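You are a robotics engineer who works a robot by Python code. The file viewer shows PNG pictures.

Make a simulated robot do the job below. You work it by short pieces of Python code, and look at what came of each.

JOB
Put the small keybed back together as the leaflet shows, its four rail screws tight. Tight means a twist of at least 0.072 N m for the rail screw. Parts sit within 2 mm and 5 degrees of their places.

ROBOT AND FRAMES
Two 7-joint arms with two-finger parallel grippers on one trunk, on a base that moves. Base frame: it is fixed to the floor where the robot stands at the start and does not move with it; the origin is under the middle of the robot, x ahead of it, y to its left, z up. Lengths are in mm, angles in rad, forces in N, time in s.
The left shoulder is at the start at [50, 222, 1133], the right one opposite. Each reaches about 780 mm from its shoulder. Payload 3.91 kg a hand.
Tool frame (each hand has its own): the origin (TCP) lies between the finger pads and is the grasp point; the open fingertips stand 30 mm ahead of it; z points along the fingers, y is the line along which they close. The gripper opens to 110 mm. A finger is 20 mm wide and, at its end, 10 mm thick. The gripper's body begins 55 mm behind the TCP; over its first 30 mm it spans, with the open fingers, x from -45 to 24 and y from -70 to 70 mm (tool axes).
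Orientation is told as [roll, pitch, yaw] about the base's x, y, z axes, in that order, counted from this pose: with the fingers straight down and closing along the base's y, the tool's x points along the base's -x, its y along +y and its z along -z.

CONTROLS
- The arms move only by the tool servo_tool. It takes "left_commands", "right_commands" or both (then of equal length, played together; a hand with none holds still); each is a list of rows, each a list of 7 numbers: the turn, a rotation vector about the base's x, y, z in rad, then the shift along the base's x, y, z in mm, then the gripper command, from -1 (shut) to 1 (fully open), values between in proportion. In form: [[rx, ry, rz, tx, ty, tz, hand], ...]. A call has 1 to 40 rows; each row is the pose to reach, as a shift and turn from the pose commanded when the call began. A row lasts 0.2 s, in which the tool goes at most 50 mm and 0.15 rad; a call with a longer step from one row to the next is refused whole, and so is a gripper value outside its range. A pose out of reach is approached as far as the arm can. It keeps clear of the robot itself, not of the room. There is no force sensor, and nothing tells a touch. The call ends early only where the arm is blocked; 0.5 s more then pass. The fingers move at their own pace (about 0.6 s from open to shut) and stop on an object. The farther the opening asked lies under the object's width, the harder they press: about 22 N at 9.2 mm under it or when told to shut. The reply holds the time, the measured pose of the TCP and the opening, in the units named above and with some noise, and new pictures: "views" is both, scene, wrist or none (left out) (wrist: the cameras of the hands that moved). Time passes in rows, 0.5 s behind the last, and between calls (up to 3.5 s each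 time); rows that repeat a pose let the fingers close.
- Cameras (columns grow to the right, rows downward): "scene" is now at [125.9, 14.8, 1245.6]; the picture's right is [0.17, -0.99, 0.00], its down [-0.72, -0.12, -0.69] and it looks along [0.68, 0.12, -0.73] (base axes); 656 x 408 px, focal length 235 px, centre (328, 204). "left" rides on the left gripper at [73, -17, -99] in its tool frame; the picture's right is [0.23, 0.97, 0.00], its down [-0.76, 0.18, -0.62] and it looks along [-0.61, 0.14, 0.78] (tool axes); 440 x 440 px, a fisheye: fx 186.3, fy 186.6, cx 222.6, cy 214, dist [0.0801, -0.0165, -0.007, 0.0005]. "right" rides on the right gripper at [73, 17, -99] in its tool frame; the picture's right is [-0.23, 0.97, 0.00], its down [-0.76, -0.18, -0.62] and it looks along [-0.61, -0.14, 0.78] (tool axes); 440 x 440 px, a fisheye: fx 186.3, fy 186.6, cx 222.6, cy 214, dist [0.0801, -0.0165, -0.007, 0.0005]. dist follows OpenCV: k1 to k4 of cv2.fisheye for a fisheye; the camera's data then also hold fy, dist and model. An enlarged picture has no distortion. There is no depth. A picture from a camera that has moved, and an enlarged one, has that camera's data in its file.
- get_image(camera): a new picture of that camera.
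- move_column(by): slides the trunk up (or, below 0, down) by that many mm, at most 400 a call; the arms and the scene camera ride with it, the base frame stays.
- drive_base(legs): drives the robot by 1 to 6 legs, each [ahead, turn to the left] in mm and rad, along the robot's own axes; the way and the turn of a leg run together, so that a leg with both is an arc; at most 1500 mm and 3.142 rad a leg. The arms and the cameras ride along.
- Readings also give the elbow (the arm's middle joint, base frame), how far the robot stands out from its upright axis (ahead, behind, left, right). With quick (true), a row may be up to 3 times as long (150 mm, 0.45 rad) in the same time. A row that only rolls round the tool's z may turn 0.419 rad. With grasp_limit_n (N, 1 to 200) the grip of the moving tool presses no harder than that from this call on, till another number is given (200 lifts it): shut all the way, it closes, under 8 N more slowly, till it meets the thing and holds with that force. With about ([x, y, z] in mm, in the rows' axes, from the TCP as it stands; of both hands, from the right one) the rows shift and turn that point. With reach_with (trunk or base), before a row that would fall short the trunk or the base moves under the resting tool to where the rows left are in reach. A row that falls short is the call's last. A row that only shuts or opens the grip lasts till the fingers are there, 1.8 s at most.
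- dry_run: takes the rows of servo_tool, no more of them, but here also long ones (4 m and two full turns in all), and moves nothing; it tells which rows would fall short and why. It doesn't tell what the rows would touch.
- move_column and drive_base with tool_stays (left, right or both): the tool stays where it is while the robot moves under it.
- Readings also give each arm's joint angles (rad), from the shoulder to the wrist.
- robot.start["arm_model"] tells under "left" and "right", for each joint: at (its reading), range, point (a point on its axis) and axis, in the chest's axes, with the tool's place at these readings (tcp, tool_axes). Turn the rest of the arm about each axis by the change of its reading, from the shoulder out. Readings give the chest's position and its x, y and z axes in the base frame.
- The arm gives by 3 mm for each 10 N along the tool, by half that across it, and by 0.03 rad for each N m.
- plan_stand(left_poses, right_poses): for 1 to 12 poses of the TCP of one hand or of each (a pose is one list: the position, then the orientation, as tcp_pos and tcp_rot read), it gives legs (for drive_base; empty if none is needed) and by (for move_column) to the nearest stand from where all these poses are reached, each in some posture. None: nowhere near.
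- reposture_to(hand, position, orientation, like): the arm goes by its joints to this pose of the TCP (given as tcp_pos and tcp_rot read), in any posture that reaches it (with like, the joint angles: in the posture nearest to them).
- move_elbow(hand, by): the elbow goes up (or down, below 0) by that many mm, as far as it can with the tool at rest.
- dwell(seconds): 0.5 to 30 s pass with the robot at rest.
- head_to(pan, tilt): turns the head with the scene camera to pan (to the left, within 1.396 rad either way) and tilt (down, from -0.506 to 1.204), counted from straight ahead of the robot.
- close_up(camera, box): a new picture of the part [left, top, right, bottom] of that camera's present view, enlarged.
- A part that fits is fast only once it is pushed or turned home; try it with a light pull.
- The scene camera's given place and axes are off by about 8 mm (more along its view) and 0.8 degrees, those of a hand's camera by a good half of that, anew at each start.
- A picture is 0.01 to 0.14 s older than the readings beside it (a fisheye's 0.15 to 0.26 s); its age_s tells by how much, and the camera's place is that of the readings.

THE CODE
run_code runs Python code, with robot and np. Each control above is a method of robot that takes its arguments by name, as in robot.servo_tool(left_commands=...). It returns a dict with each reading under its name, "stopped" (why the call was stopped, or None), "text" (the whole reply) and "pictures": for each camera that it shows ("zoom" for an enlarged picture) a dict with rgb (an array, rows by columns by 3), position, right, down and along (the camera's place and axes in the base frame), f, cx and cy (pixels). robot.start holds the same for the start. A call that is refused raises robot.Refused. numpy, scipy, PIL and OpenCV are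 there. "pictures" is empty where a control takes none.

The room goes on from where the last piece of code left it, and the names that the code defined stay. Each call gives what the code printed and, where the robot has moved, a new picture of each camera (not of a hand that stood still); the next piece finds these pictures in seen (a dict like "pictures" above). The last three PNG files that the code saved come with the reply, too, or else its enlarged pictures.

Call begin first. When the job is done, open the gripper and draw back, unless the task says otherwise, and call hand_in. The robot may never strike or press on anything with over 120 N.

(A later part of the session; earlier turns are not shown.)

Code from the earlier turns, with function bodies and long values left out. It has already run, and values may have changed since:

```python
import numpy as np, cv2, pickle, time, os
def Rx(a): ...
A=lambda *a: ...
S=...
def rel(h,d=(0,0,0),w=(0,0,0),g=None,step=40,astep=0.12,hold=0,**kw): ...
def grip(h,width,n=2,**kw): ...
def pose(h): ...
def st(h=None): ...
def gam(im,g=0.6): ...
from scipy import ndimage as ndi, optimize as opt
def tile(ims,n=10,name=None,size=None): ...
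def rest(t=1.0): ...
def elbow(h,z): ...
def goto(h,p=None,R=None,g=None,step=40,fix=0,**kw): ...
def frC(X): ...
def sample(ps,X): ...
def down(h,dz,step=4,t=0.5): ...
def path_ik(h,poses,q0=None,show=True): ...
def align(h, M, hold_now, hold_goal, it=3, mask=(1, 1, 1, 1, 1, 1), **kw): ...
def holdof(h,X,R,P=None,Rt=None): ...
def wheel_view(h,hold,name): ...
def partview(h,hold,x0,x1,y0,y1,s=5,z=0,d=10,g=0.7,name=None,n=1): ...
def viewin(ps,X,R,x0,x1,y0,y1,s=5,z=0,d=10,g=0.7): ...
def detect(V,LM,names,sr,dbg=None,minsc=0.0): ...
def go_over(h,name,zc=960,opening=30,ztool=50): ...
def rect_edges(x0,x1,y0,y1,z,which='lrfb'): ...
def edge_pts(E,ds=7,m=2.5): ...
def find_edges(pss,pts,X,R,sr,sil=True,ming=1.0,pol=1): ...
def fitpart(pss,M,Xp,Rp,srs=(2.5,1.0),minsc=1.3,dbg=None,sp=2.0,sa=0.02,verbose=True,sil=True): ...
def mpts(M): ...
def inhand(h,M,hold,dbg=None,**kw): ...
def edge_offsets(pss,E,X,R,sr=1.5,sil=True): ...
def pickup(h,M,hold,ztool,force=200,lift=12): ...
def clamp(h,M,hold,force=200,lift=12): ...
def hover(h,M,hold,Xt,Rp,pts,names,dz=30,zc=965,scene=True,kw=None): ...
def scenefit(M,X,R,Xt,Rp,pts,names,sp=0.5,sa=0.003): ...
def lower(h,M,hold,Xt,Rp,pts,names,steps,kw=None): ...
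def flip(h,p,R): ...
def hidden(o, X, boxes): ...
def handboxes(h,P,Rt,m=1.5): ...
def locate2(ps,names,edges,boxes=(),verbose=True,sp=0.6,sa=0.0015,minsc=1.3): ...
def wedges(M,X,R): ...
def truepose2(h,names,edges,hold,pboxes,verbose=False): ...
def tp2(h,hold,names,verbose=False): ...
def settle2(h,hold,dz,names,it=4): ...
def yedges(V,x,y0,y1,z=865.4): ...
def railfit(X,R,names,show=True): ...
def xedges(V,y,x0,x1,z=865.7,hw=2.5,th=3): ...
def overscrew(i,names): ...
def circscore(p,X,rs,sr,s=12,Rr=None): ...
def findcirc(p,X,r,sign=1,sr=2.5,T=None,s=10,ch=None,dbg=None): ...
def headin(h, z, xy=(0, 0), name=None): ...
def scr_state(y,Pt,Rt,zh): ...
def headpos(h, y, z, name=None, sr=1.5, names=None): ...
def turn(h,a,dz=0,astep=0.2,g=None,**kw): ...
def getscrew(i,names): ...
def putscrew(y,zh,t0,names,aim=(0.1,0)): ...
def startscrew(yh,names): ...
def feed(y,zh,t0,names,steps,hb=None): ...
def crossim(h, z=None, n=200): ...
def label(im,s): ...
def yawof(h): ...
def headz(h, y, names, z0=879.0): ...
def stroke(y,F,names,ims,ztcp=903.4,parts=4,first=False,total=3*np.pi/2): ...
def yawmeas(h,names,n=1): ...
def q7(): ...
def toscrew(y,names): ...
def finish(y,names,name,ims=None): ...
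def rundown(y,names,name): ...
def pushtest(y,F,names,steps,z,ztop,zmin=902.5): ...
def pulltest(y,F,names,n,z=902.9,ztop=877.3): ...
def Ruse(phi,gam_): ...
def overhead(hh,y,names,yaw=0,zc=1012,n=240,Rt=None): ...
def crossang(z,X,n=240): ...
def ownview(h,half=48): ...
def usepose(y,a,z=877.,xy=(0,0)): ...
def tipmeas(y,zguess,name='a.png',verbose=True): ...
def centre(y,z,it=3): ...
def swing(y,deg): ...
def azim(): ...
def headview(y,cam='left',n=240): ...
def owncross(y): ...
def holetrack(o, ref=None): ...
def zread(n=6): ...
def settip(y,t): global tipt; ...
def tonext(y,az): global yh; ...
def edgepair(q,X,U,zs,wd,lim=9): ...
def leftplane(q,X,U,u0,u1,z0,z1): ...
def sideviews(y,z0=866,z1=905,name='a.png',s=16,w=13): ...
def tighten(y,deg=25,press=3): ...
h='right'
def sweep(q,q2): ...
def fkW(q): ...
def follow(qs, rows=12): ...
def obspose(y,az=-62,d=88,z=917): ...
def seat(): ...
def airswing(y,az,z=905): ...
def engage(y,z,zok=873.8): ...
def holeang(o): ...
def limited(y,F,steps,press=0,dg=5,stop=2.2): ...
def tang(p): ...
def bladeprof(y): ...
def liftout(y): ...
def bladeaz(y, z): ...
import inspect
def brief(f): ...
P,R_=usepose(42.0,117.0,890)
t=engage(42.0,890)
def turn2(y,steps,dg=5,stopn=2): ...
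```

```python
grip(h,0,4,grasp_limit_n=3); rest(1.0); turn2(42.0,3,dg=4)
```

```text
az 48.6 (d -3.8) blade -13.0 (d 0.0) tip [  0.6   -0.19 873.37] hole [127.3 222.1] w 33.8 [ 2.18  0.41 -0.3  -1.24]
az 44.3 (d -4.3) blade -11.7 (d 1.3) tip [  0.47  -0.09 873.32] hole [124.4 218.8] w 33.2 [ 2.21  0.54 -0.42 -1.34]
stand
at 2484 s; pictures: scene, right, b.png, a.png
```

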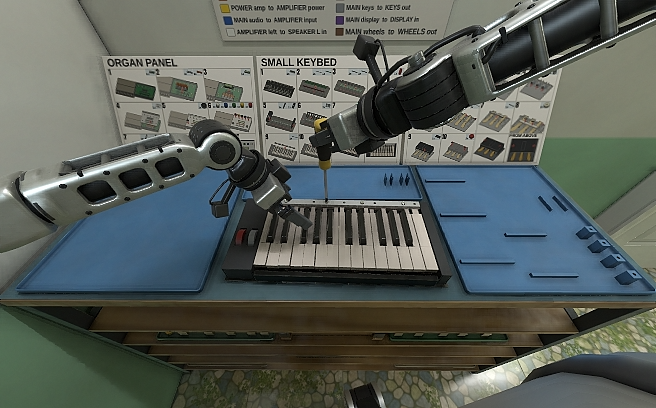

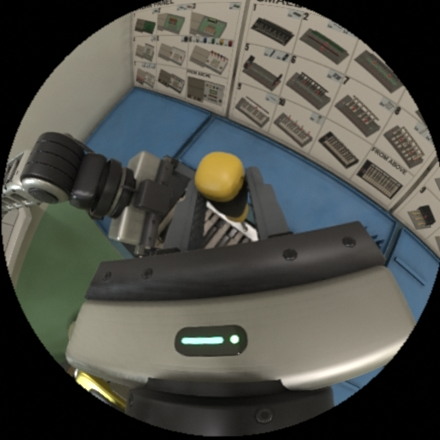

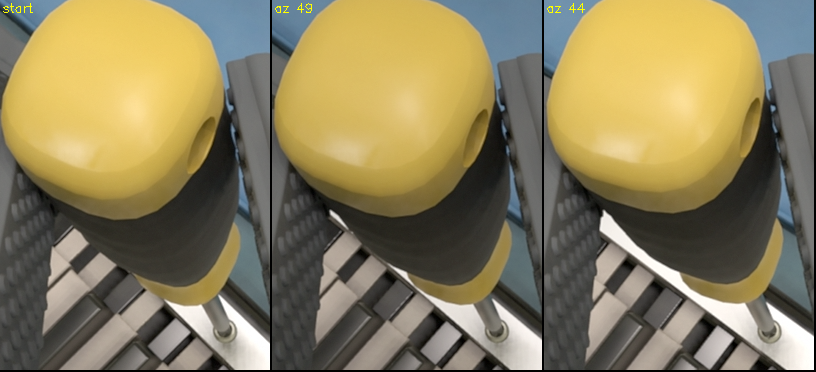

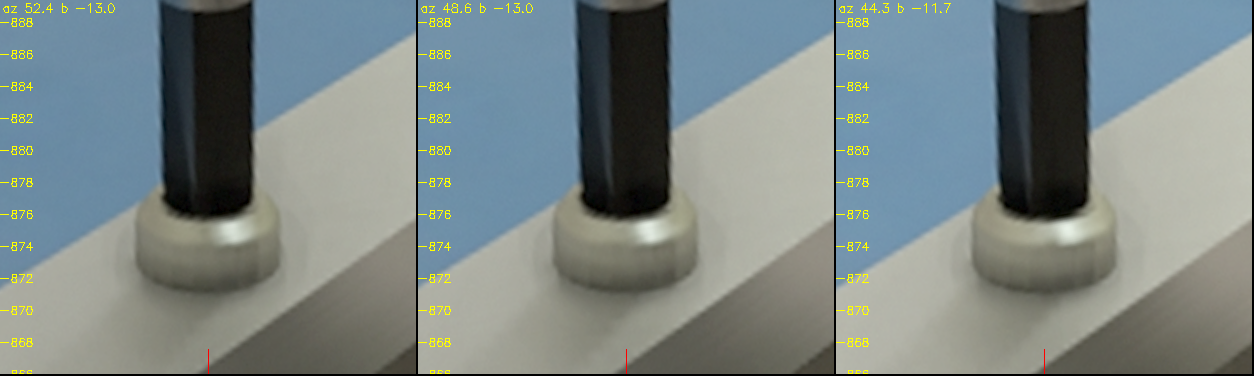

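```python
grip(h,0,4,grasp_limit_n=4); rest(1.0); turn2(42.0,2,dg=4)
grip(h,0,4,grasp_limit_n=5); rest(1.0); turn2(42.0,2,dg=4)
```

```text
az 40.2 (d -4.1) blade -11.7 (d 0.6) tip [  0.65  -0.09 873.39] hole [128.5 217.9] w 32.8 [ 2.22  0.64 -0.55 -1.4 ]
az 36.1 (d -4.1) blade -10.5 (d 1.3) tip [  0.62  -0.14 873.33] hole [132.2 218.1] w 31.6 [ 2.23  0.71 -0.67 -1.44]
stand
az 32.2 (d -3.9) blade -10.5 (d 0.0) tip [  0.71  -0.14 873.36] hole [133.3 213.9] w 30.6 [ 2.24  0.74 -0.78 -1.43]
az 28.1 (d -4.1) blade -54.5 (d -44.0) tip [  0.85  -0.04 873.41] hole [133.6 210.2] w 29.6 [ 2.24  0.76 -0.9  -1.4 ]
end
at 2495 s; pictures: scene, right, b.png, a.png
```

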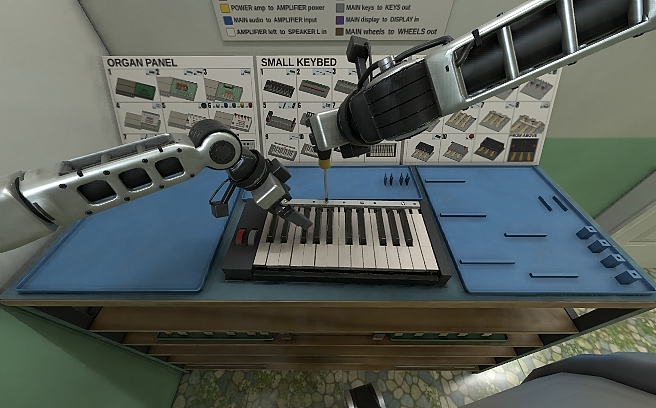

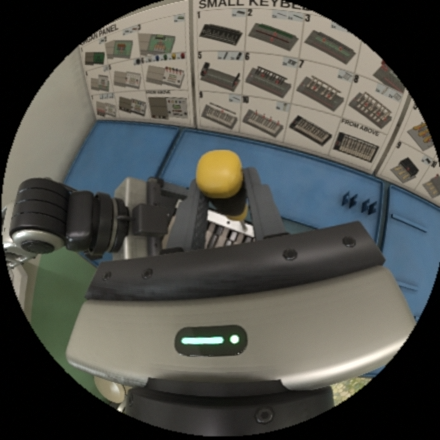

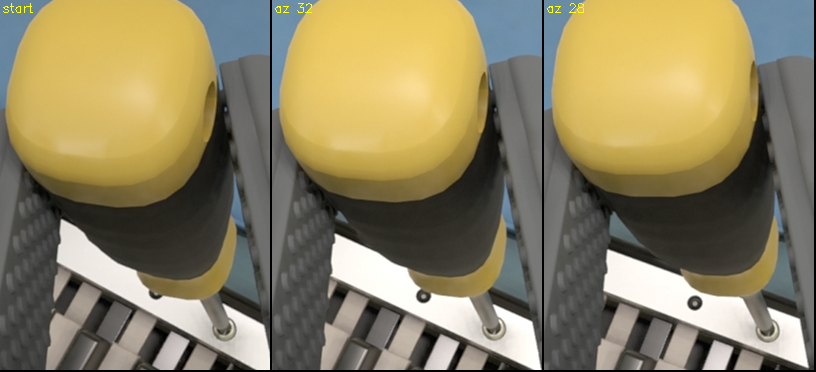

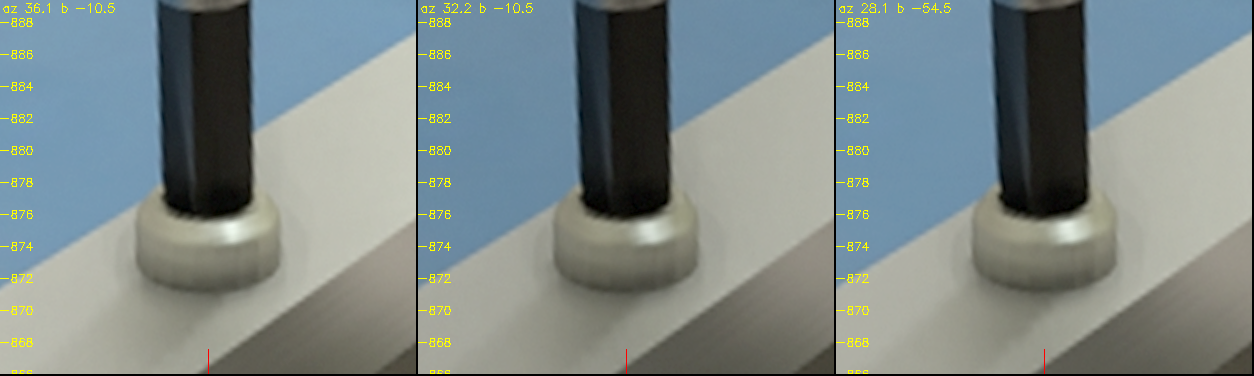

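```python
def unroll(y,steps,dg=8,F=1,wflat=None):
    grip(h,0,4,grasp_limit_n=F); rest(1.0)
    b0,im=bladeprof(y); o=ownview(h)
    own=[label(gam(o['rgb'][0:400,40:330],0.8),'start')]; ims=[label(im,'az %.1f b %.1f'%(azim(),b0))]
    for k in range(steps):
        swing(y,-dg); b,im=bladeprof(y); o=ownview(h); t,_=tipmeas(y,874,verbose=False)
        print('az %.1f blade %.1f tip'%(azim(),b),t.round(2),'w',S[h+'_width'],np.round(S[h+'_joint angles'][3:],2))
        own.append(label(gam(o['rgb'][0:400,40:330],0.8),'az %.0f'%azim())); ims.append(label(im,'az %.1f b %.1f'%(azim(),b)))
        if t[2]>874.6 or np.hypot(t[0],t[1])>1.6: print('off'); break
    tile(own[:1]+own[1:][-3:],4,'b.png'); tile(ims[:1]+ims[1:][-5:],3,'a.png')
unroll(42.0,3,dg=7)
```

```text
az 35.2 blade -1.8 tip [  0.81  -0.02 873.43] w 29.6 [ 2.24  0.74 -0.74 -1.52]
az 42.5 blade -52.5 tip [  0.79   0.06 873.36] w 29.9 [ 2.21  0.77 -0.59 -1.67]
az 49.4 blade 9.9 tip [  0.66   0.03 873.48] w 30.5 [ 2.17  0.83 -0.41 -1.81]
at 2503 s; pictures: scene, right, b.png, a.png
```

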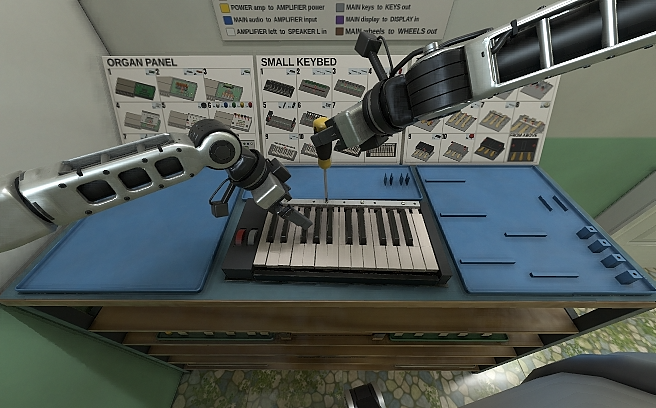

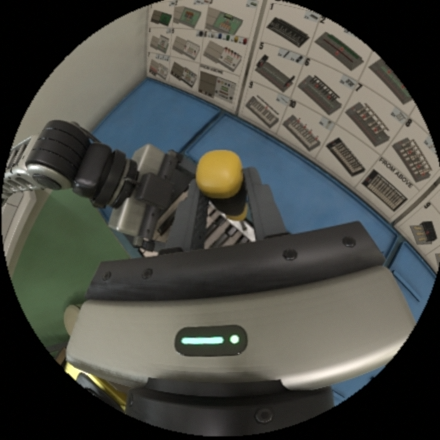

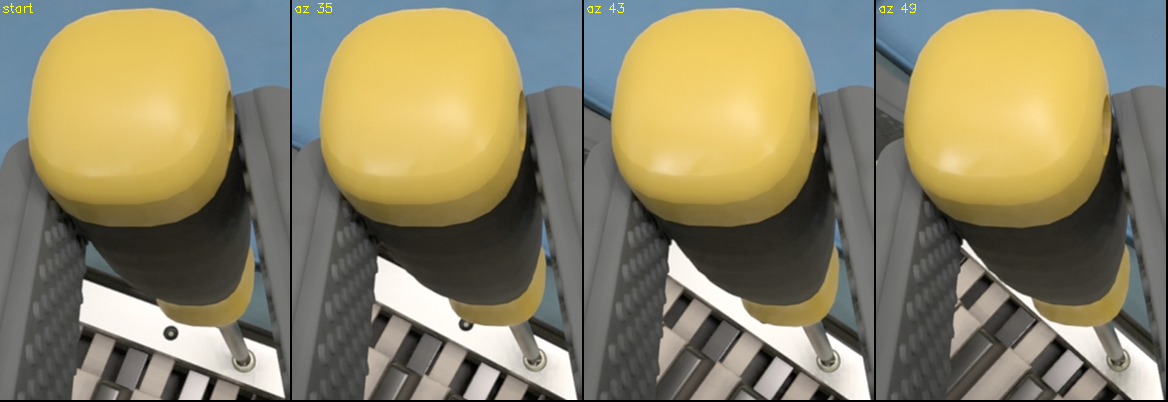

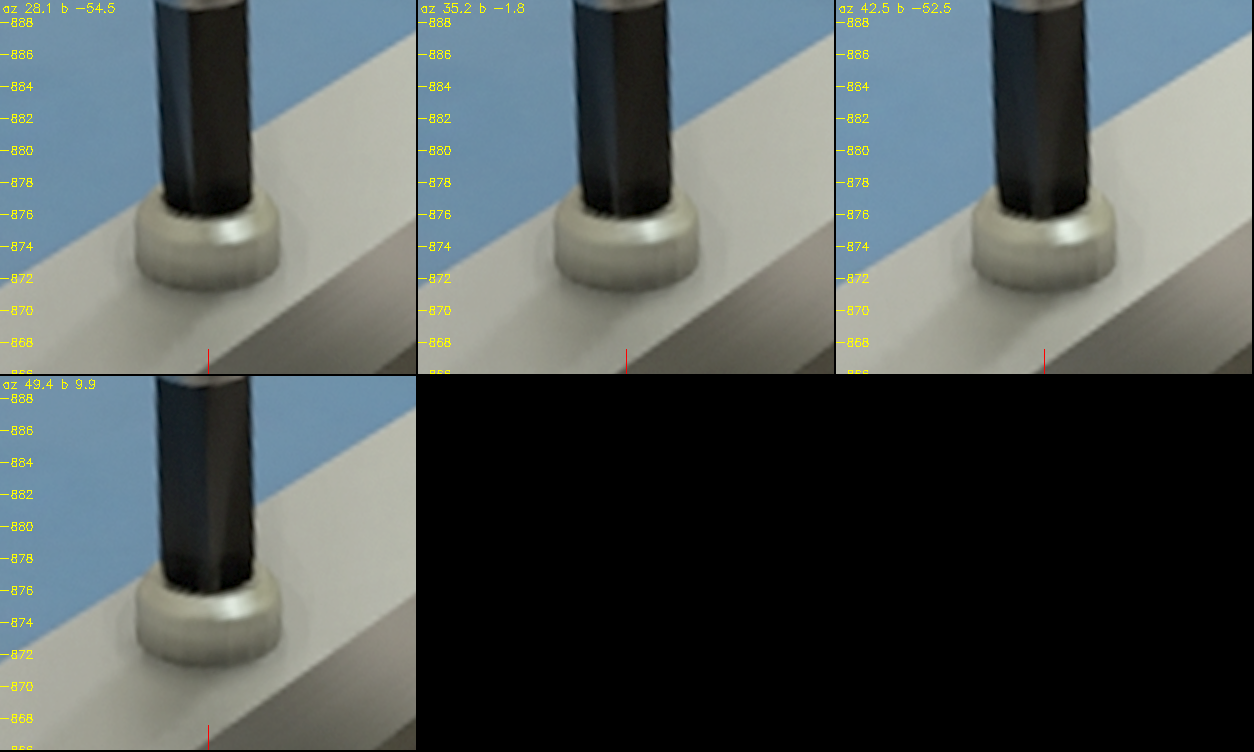

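```python
unroll(42.0,3,dg=7)
```

```text
az 56.4 blade 14.9 tip [  0.51   0.18 873.46] w 30.3 [ 2.13  0.87 -0.21 -1.93]
az 63.5 blade 21.4 tip [  0.49   0.21 873.47] w 31.0 [ 2.06  0.9   0.05 -1.97]
az 70.4 blade 28.1 tip [  0.46   0.26 873.44] w 31.1 [ 2.    0.84  0.25 -1.96]
at 2511 s; pictures: scene, right, b.png, a.png
```

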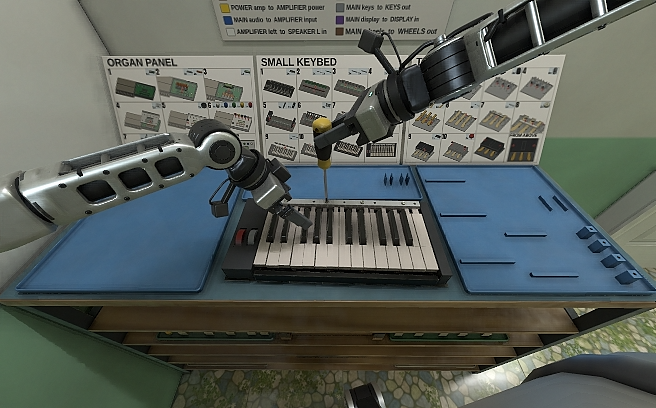

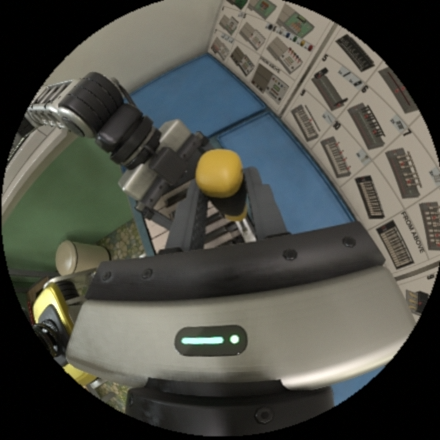

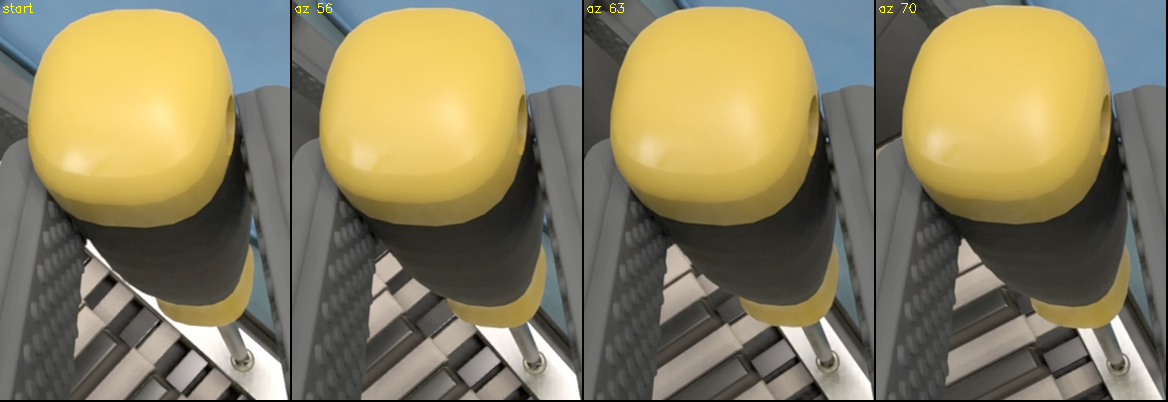

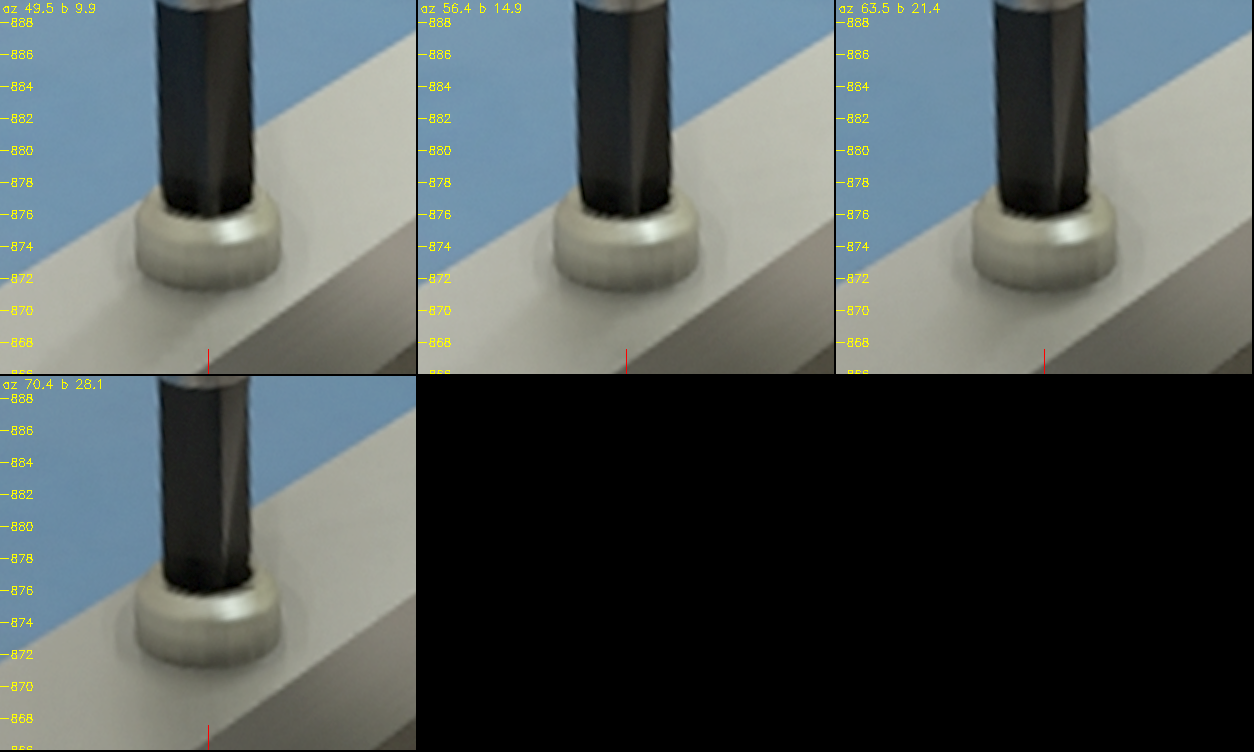

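```python
c=liftout(42.0); az=azim(); print('rho',(166-az-c)%90)
```

```text
cross 37 az 70.2 width 29.7
rho 58.799098046599696
at 2517 s; pictures: scene, right, b.png
```

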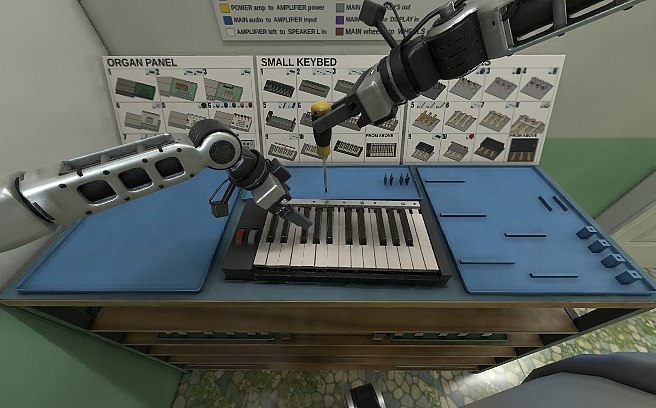

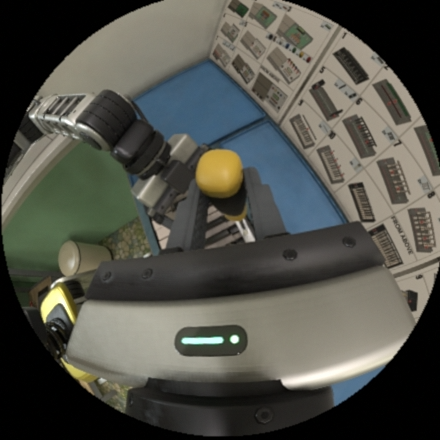

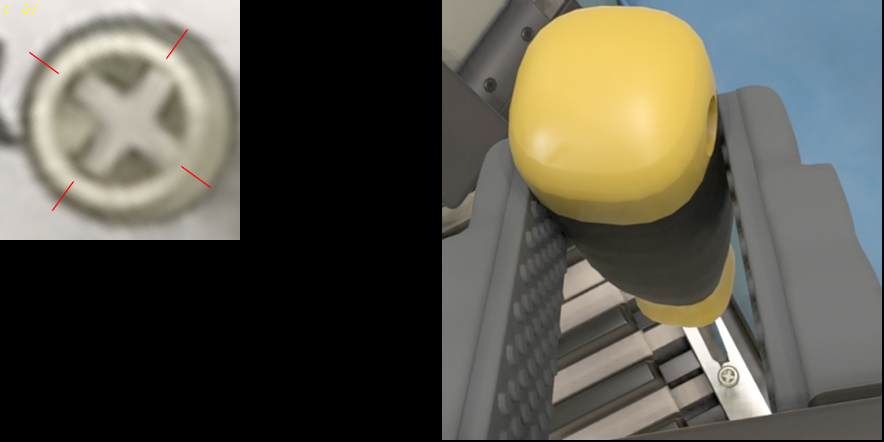

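```python
down(h,14,step=4,t=0.8)
t,out=tipmeas(42.0,890); settip(42.0,t)
t=engage(42.0,t[2]); print(t); st(h)
```

```text
tip off (W) [-0.21  0.47] z 889.98
tip in tool [-140.99    1.91  121.99]
tip off (W) [-0.18  0.52] z 890.07
tip off (W) [0.   0.98] z 880.36
tip off (W) [ 0.27 -0.47] z 880.00
tip off (W) [ 0.39 -0.47] z 878.68
tip off (W) [ 0.35 -0.32] z 876.70
tip off (W) [0.42 0.23] z 873.99
tip off (W) [0.3  0.23] z 873.46
[  0.299   0.229 873.462]
right [ 500.2    1.  1058.9] [ 0.015  0.948 -1.899] w 30.0 q [-0.67  2.46  0.44  2.    0.37  0.18 -1.56] elb [ 301. -341. 1324.]
at 2529 s; pictures: scene, right, a.png
```

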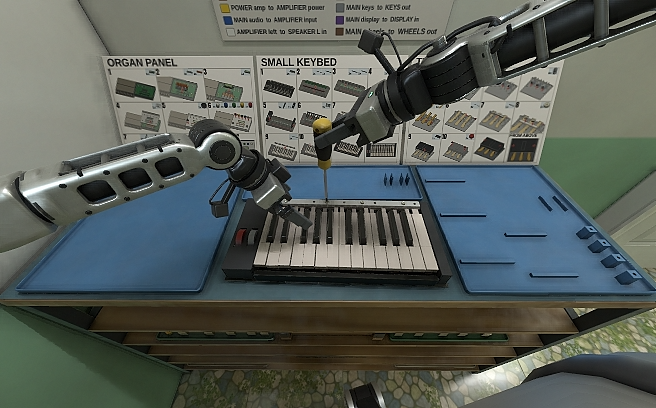

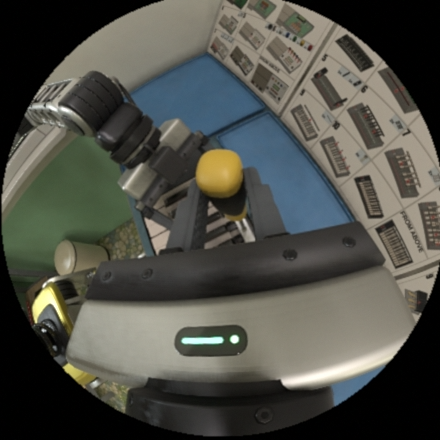

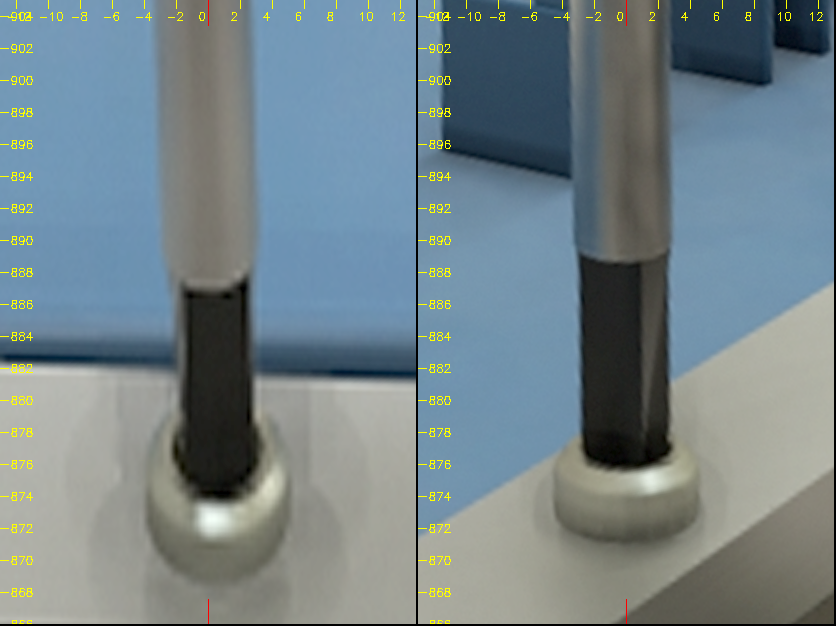

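```python
def bladeprof2(y,bprev=None,win=12):
    out,pics=sideviews(y,866,905,None); q=pics[1]; X=frC(A(0,y,0)); U=S['Uleft']
    uc=edgepair(q,X,U,np.linspace(893,900,15),6.1); u=np.arange(-2.4,2.4,0.02)
    pr=np.log(sample(q,X+(uc+u)[None,:,None]*U+np.linspace(882,886,25)[:,None,None]*A(0,0,1)).astype(float)+6).mean(0)
    g=np.abs(ndi.gaussian_filter1d(pr[:,0],6,order=1))+np.abs(ndi.gaussian_filter1d(pr[:,2],6,order=1))
    ang=np.degrees(np.arcsin(u/2.8))
    g=g*(np.abs(ang)<42)
    if bprev is not None: g=g*(np.abs(ang-bprev)<win)
    return ang[np.argmax(g)],out[1][250:]
def wavg(n=3):
    w=[]
    for i in range(n): rest(0.5); w.append(S[h+'_width'])
    return np.mean(w)
LOG=[]
def ramp(y,F,steps,dg=3,wrise=0.9,press=0):
    grip(h,0,4,grasp_limit_n=F); rest(0.8)
    if press: down(h,press,step=1)
    w0=wavg(); b0,im=bladeprof2(y); o=ownview(h); print('F',F,'start az %.1f blade %.1f w %.2f'%(azim(),b0,w0))
    own=[label(gam(o['rgb'][0:400,40:330],0.8),'start')]; ims=[label(im,'az %.1f b %.1f'%(azim(),b0))]; res='end'; wm=w0
    for k in range(steps):
        swing(y,dg); w=wavg(2); b,im=bladeprof2(y); o=ownview(h); t,_=tipmeas(y,874,verbose=False); a=azim()
        print('  az %.1f blade %.1f (d %.1f) w %.2f tip'%(a,b,b-b0,w),t.round(2),np.round(S[h+'_joint angles'][3:],2)); LOG.append((y,F,a,b,w))
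        own.append(label(gam(o['rgb'][0:400,40:330],0.8),'az %.0f'%a)); ims.append(label(im,'az %.1f b %.1f'%(a,b))); b0=b; wm=min(wm,w)
        if t[2]>874.3: res='climb'; break
        if w>wm+wrise: res='slip'; break
        if a<27+abs(dg)*0.5: res='range'; break
    tile(own[:1]+own[1:][-3:],4,'b.png'); tile(ims[:1]+ims[1:][-5:],3,'a.png'); print(res); return res
ramp(42.0,1,8)
```

```text
F 1 start az 70.4 blade 27.7 w 31.00
  az 67.2 blade 24.9 (d -2.7) w 30.70 tip [  0.33   0.28 873.47] [ 2.03  0.39  0.11 -1.53]
  az 64.3 blade 22.7 (d -2.2) w 30.70 tip [  0.27   0.23 873.47] [ 2.06  0.41  0.05 -1.52]
  az 61.5 blade 20.1 (d -2.6) w 30.50 tip [  0.43   0.21 873.53] [ 2.09  0.43 -0.01 -1.49]
  az 58.4 blade 21.4 (d 1.3) w 29.70 tip [  0.49   0.26 873.48] [ 2.11  0.45 -0.09 -1.47]
  az 55.2 blade 19.6 (d -1.7) w 29.60 tip [  0.58   0.21 873.45] [ 2.14  0.46 -0.16 -1.44]
  az 52.3 blade 19.6 (d 0.0) w 29.70 tip [  0.56   0.23 873.51] [ 2.16  0.48 -0.23 -1.41]
  az 49.3 blade 18.7 (d -0.9) w 29.90 tip [  0.64   0.21 873.49] [ 2.18  0.53 -0.3  -1.42]
  az 46.3 blade 17.0 (d -1.7) w 30.00 tip [  0.61   0.21 873.49] [ 2.2   0.63 -0.4  -1.5 ]
end
at 2551 s; pictures: scene, right, b.png, a.png
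```

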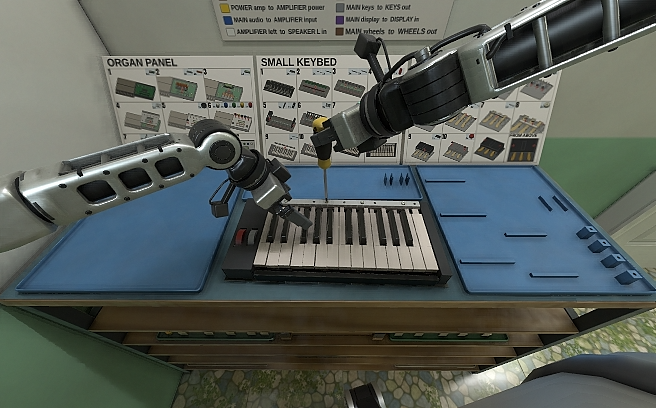

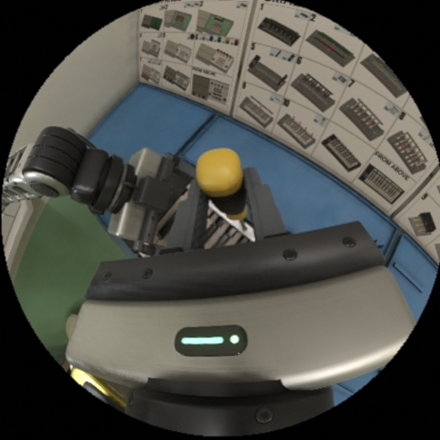

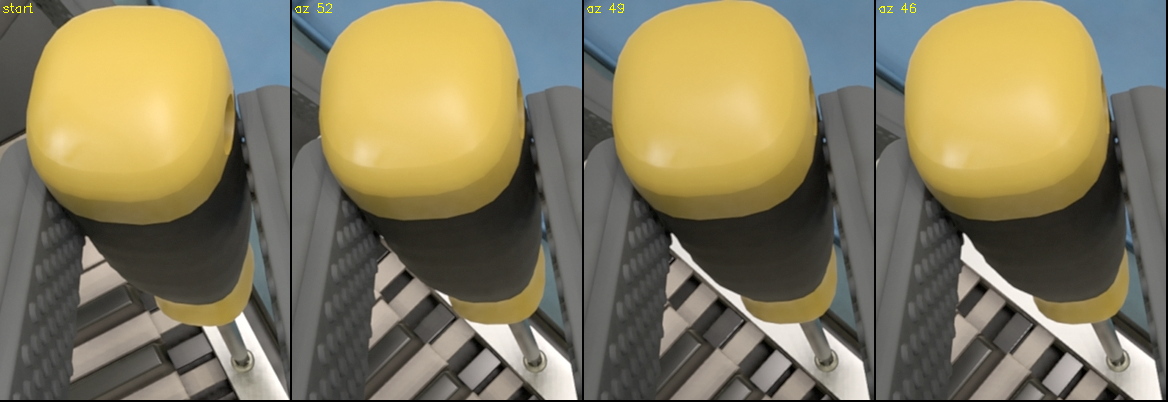

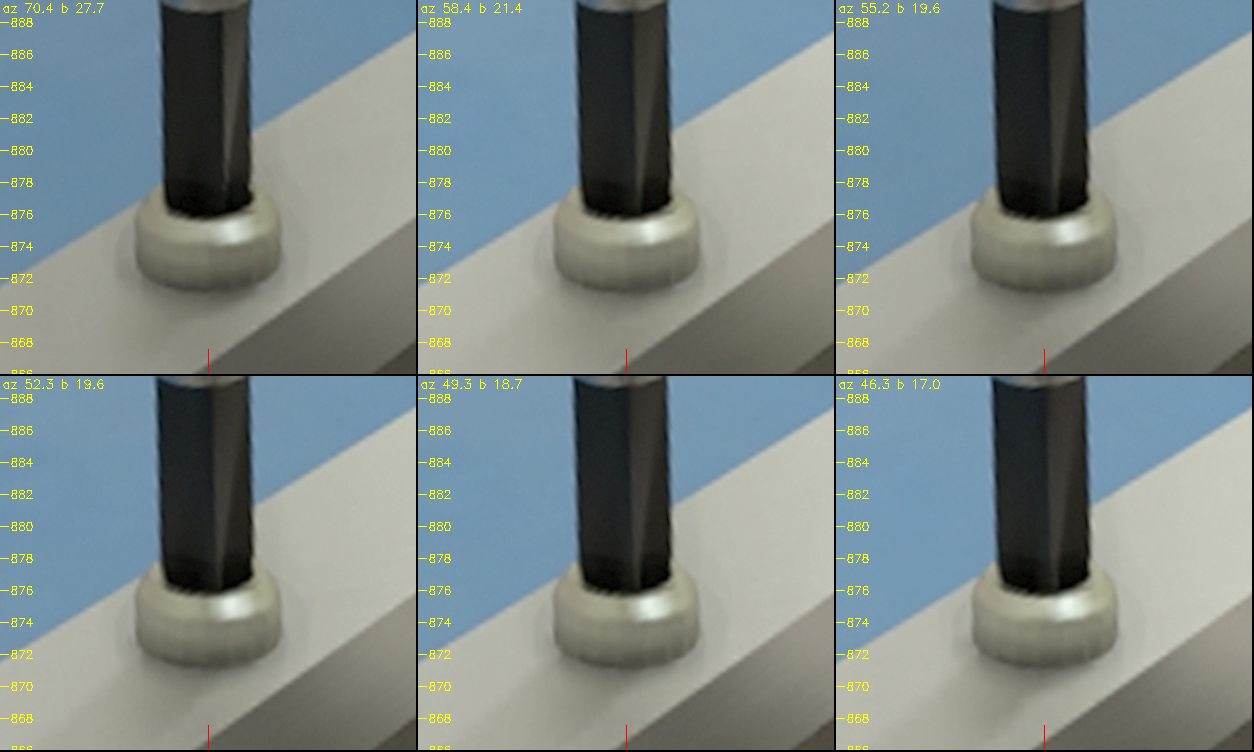

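```python
ramp(42.0,1,3)
c=liftout(42.0); az=azim(); print('rho',(166-az-c)%90)
```

```text
F 1 start az 46.3 blade 17.0 w 30.00
  az 43.0 blade 15.7 (d -1.3) w 30.00 tip [  0.68   0.18 873.47] [ 2.22  0.67 -0.51 -1.52]
  az 40.4 blade 14.5 (d -1.3) w 30.00 tip [  0.71   0.13 873.45] [ 2.22  0.7  -0.6  -1.52]
  az 37.4 blade 14.5 (d 0.0) w 30.00 tip [  0.85   0.11 873.46] [ 2.23  0.71 -0.66 -1.48]
end
cross 48 az 37.5 width 28.9
rho 80.46430546753473
at 2568 s; pictures: scene, right, a.png, b.png
```

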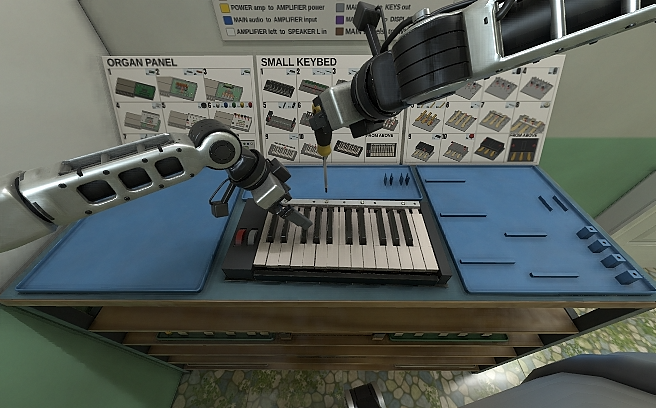

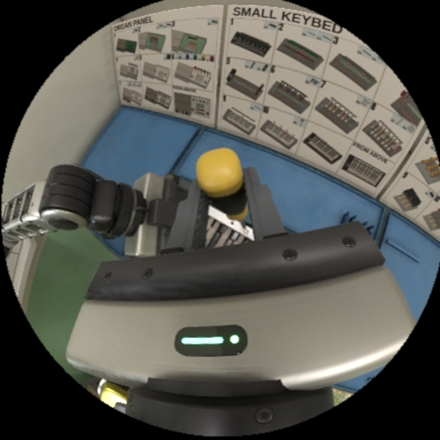

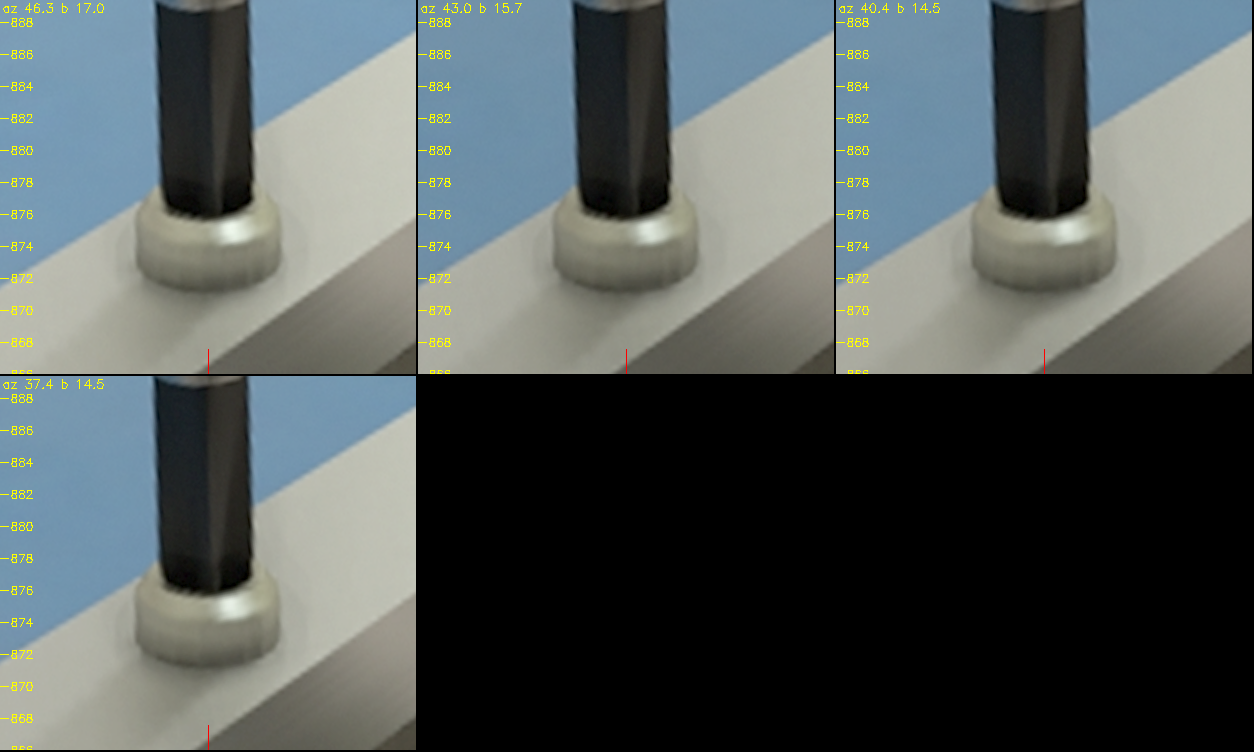

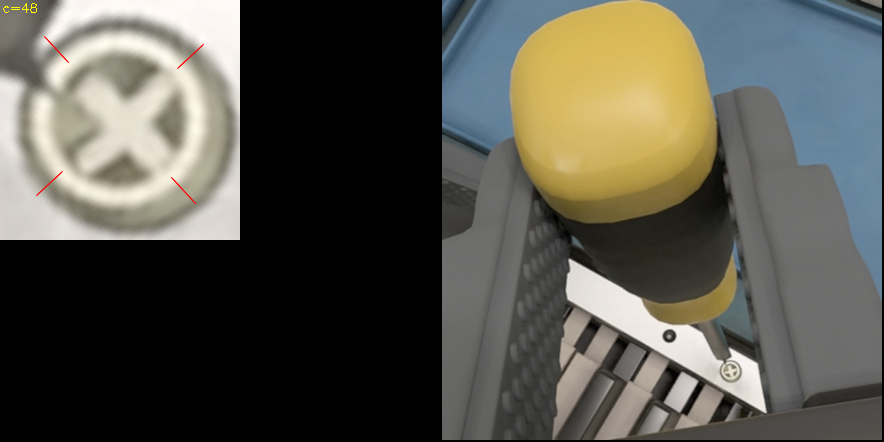

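```python
airswing(42.0,125.0); print(azim()); st(h)
P,R_=usepose(42.0,125.0,890); goto(h,P,R_,step=5); rest(1.0)
t,out=tipmeas(42.0,890); settip(42.0,t)
t=engage(42.0,t[2]); print(t); st(h)
```

```text
59 [-0.58  2.45  0.5   2.09  1.67 -0.1  -2.66] [ 284. -345. 1341.]
SHORT right [ 500.1    2.1 1089.6] [ 0.01   0.946 -1.993]
81 [-1.16  2.12  1.24  2.04  1.65 -0.56 -3.  ] [ 317. -400. 1216.]
65.10311223659394
right [ 500.1    2.1 1089.6] [ 0.01   0.946 -1.993] w 28.9 q [-1.16  2.12  1.24  2.04  1.65 -0.56 -3.  ] elb [ 317. -400. 1216.]
SHORT right [ 498.8    2.  1089.5] [ 0.011  0.947 -1.983]
tip off (W) [0.53 1.36] z 888.85
tip in tool [-152.96    1.67  130.99]
tip off (W) [0.41 1.36] z 888.77
tip off (W) [0.69 0.31] z 882.88
tip off (W) [5.53 0.62] z 878.69
tip off (W) [ 1.42 -4.16] z 879.96
tip off (W) [-2.59  2.17] z 883.71
tip off (W) [-6.09 -0.63] z 886.55
tip off (W) [ 4.11 -3.67] z 886.74
tip off (W) [0.44 2.21] z 883.47
tip off (W) [0.46 2.31] z 883.45
tip off (W) [0.43 2.26] z 883.42
[  0.435   2.256 883.416]
right [ 498.6    2.6 1083.7] [ 0.011  0.945 -1.985] w 28.9 q [-1.09  2.14  1.14  2.03  1.69 -0.51 -3.02] elb [ 314. -398. 1224.]
at 2586 s; pictures: scene, right, a.png
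```

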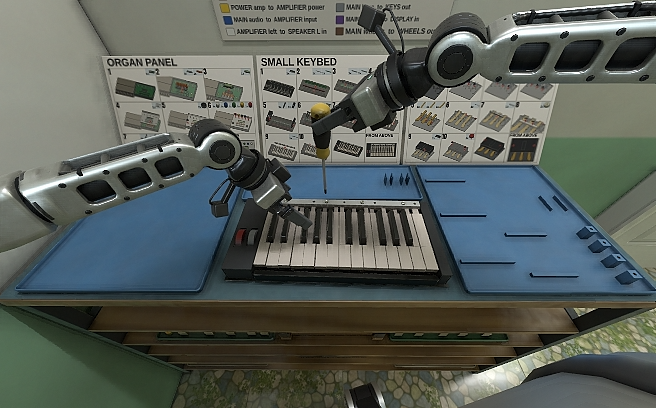

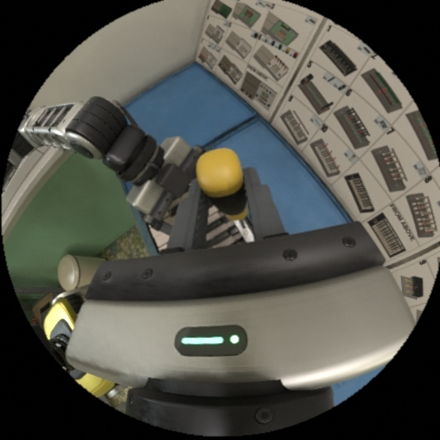

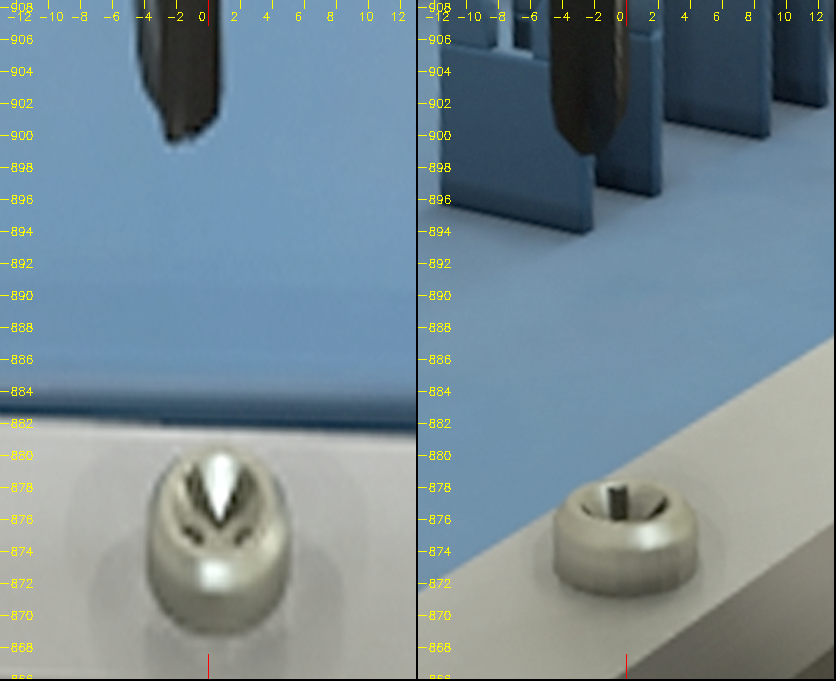

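```python
tipt=A(-140.99,1.91,121.99)
brief(airswing); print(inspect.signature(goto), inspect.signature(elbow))
rel(h,[0,0,15],step=5)
P,R_=usepose(42.0,45.0,915); goto(h,P,R_,step=10,astep=0.06); rest(0.6); st(h)
```

```text
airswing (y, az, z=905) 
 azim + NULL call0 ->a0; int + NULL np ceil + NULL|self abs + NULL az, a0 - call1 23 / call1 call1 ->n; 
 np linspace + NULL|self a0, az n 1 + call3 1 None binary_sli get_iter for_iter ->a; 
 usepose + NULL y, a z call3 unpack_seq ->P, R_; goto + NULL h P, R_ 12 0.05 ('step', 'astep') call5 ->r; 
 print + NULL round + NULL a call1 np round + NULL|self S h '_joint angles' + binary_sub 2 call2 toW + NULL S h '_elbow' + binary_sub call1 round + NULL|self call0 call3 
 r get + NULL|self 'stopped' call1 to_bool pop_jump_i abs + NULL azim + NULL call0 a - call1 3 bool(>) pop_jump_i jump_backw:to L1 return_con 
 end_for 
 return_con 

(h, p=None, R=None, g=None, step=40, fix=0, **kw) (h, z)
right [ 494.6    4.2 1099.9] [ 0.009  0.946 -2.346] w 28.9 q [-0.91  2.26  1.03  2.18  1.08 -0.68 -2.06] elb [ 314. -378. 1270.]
at 2589 s; pictures: scene, right
```

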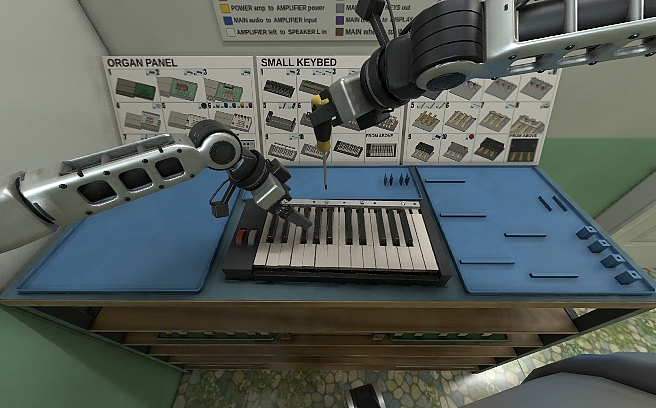

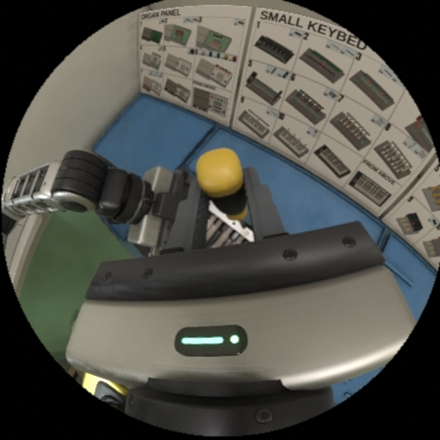

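```python
elbow(h,1375); st(h)
P,R_=usepose(42.0,80.0,915); goto(h,P,R_,step=10,astep=0.07); rest(0.5); st(h); print(azim())
```

```text
right [ 494.5    4.2 1099.7] [ 0.009  0.946 -2.348] w 28.9 q [-0.52  2.55  0.53  2.18  0.84 -0.32 -1.56] elb [ 274. -324. 1362.]
right [ 503.1    0.8 1101.4] [-0.005  0.946 -1.753] w 28.9 q [-0.61  2.48  0.44  1.86  0.24  0.47 -1.45] elb [ 292. -335. 1341.]
79.91370270268555
at 2593 s; pictures: scene, right
```

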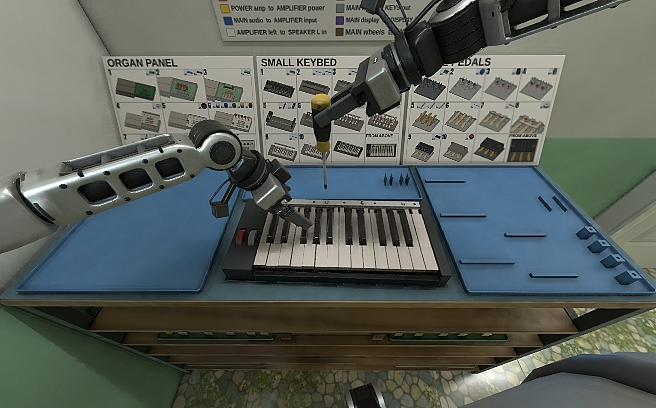

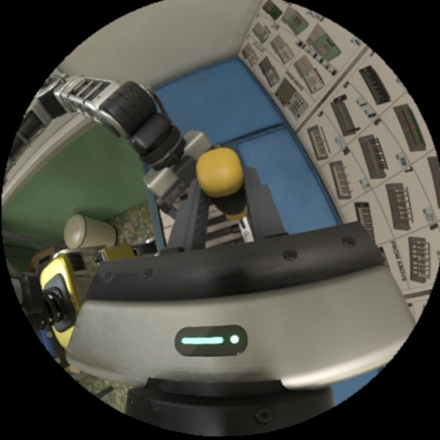

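```python
def backswing(y,az):
    # air swing with a guard for the wrist's straight point
    if azim()<66 and az>55:
        P,R_=usepose(y,min(azim(),45.0),912); goto(h,P,R_,step=10,astep=0.06)
        elbow(h,1375)
        P,R_=usepose(y,max(80.0,min(az,80.0)),912); goto(h,P,R_,step=10,astep=0.07); rest(0.5); st(h)
        assert abs(azim()-80)<2 and S[h+'_joint angles'][4]<1.0
    airswing(y,az); assert abs(azim()-az)<2
    P,R_=usepose(y,az,890); goto(h,P,R_,step=5); rest(1.0); assert np.linalg.norm(pose(h)[0]-P)<3
backswing(42.0,126.0)
t,out=tipmeas(42.0,890); assert abs(t[2]-890)<2.5 and np.hypot(t[0],t[1])<5
settip(42.0,t)
t=engage(42.0,t[2]); print(t); st(h)
```

```text
95 [-0.82  2.43  0.62  1.66  0.04  0.77 -1.5 ] [ 322. -344. 1299.]
111 [-0.95  2.5   0.71  1.43  0.03  1.09 -1.64] [ 346. -316. 1285.]
126 [-1.15  2.56  0.97  1.17 -0.15  1.42 -1.68] [ 374. -291. 1242.]
SHORT right [ 514.5    0.5 1087.9] [ 0.008  0.942 -0.931]
Traceback (most recent call last):
  File "code248", line 10, in <module>
    backswing(42.0,126.0)
    ~~~~~~~~~^^^^^^^^^^^^
  File "code248", line 9, in backswing
    P,R_=usepose(y,az,890); goto(h,P,R_,step=5); rest(1.0); assert np.linalg.norm(pose(h)[0]-P)<3
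                                                                   ^^^^^^^^^^^^^^^^^^^^^^^^^^^^^^
AssertionError
at 2600 s; pictures: scene, right
```

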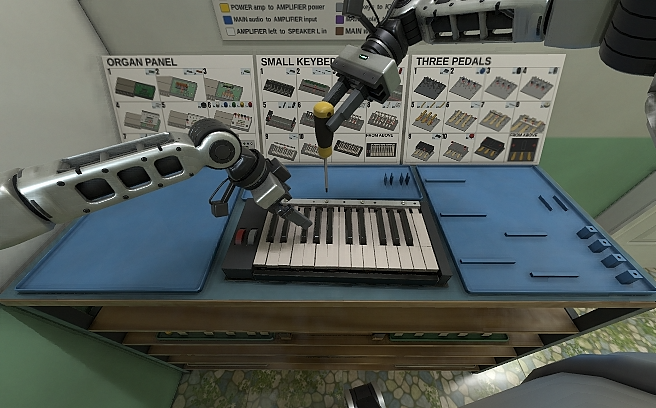

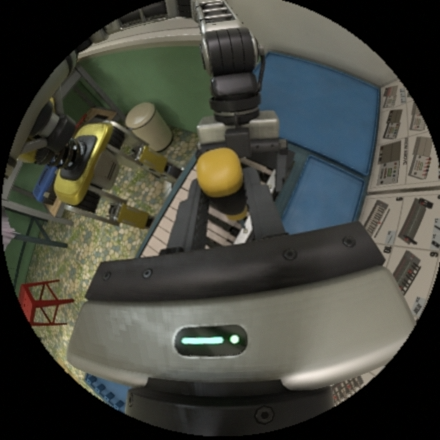

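```python
st(h); print([ (j['range']) for j in robot.start['arm_model']['right']['joints']] if 'joints' in robot.start['arm_model']['right'] else robot.start['arm_model']['right'].keys())
P,R_=usepose(42.0,122.0,905); goto(h,P,R_,step=5); elbow(h,1300); st(h)
P,R_=usepose(42.0,123.5,890); r=goto(h,P,R_,step=5); rest(1.0); st(h); print(np.linalg.norm(pose(h)[0]-P), azim())
```

```text
right [ 514.4    0.4 1087.7] [ 0.008  0.942 -0.931] w 28.9 q [-1.16  2.56  0.97  1.16 -0.15  1.42 -1.69] elb [ 372. -293. 1241.]
dict_keys(['at', 'range', 'point', 'axis', 'slides', 'tcp', 'tool_axes'])
right [ 513.7    0.2 1091.6] [ 0.003  0.952 -1.009] w 28.9 q [-1.08  2.56  0.84  1.23 -0.04  1.34 -1.71] elb [ 362. -294. 1260.]
right [ 516.   -1. 1075.] [ 0.014  0.945 -0.976] w 28.9 q [-1.12  2.57  0.84  1.21 -0.06  1.34 -1.75] elb [ 370. -293. 1255.]
1.690461964953417 123.08966271275276
at 2604 s; pictures: scene, right
```

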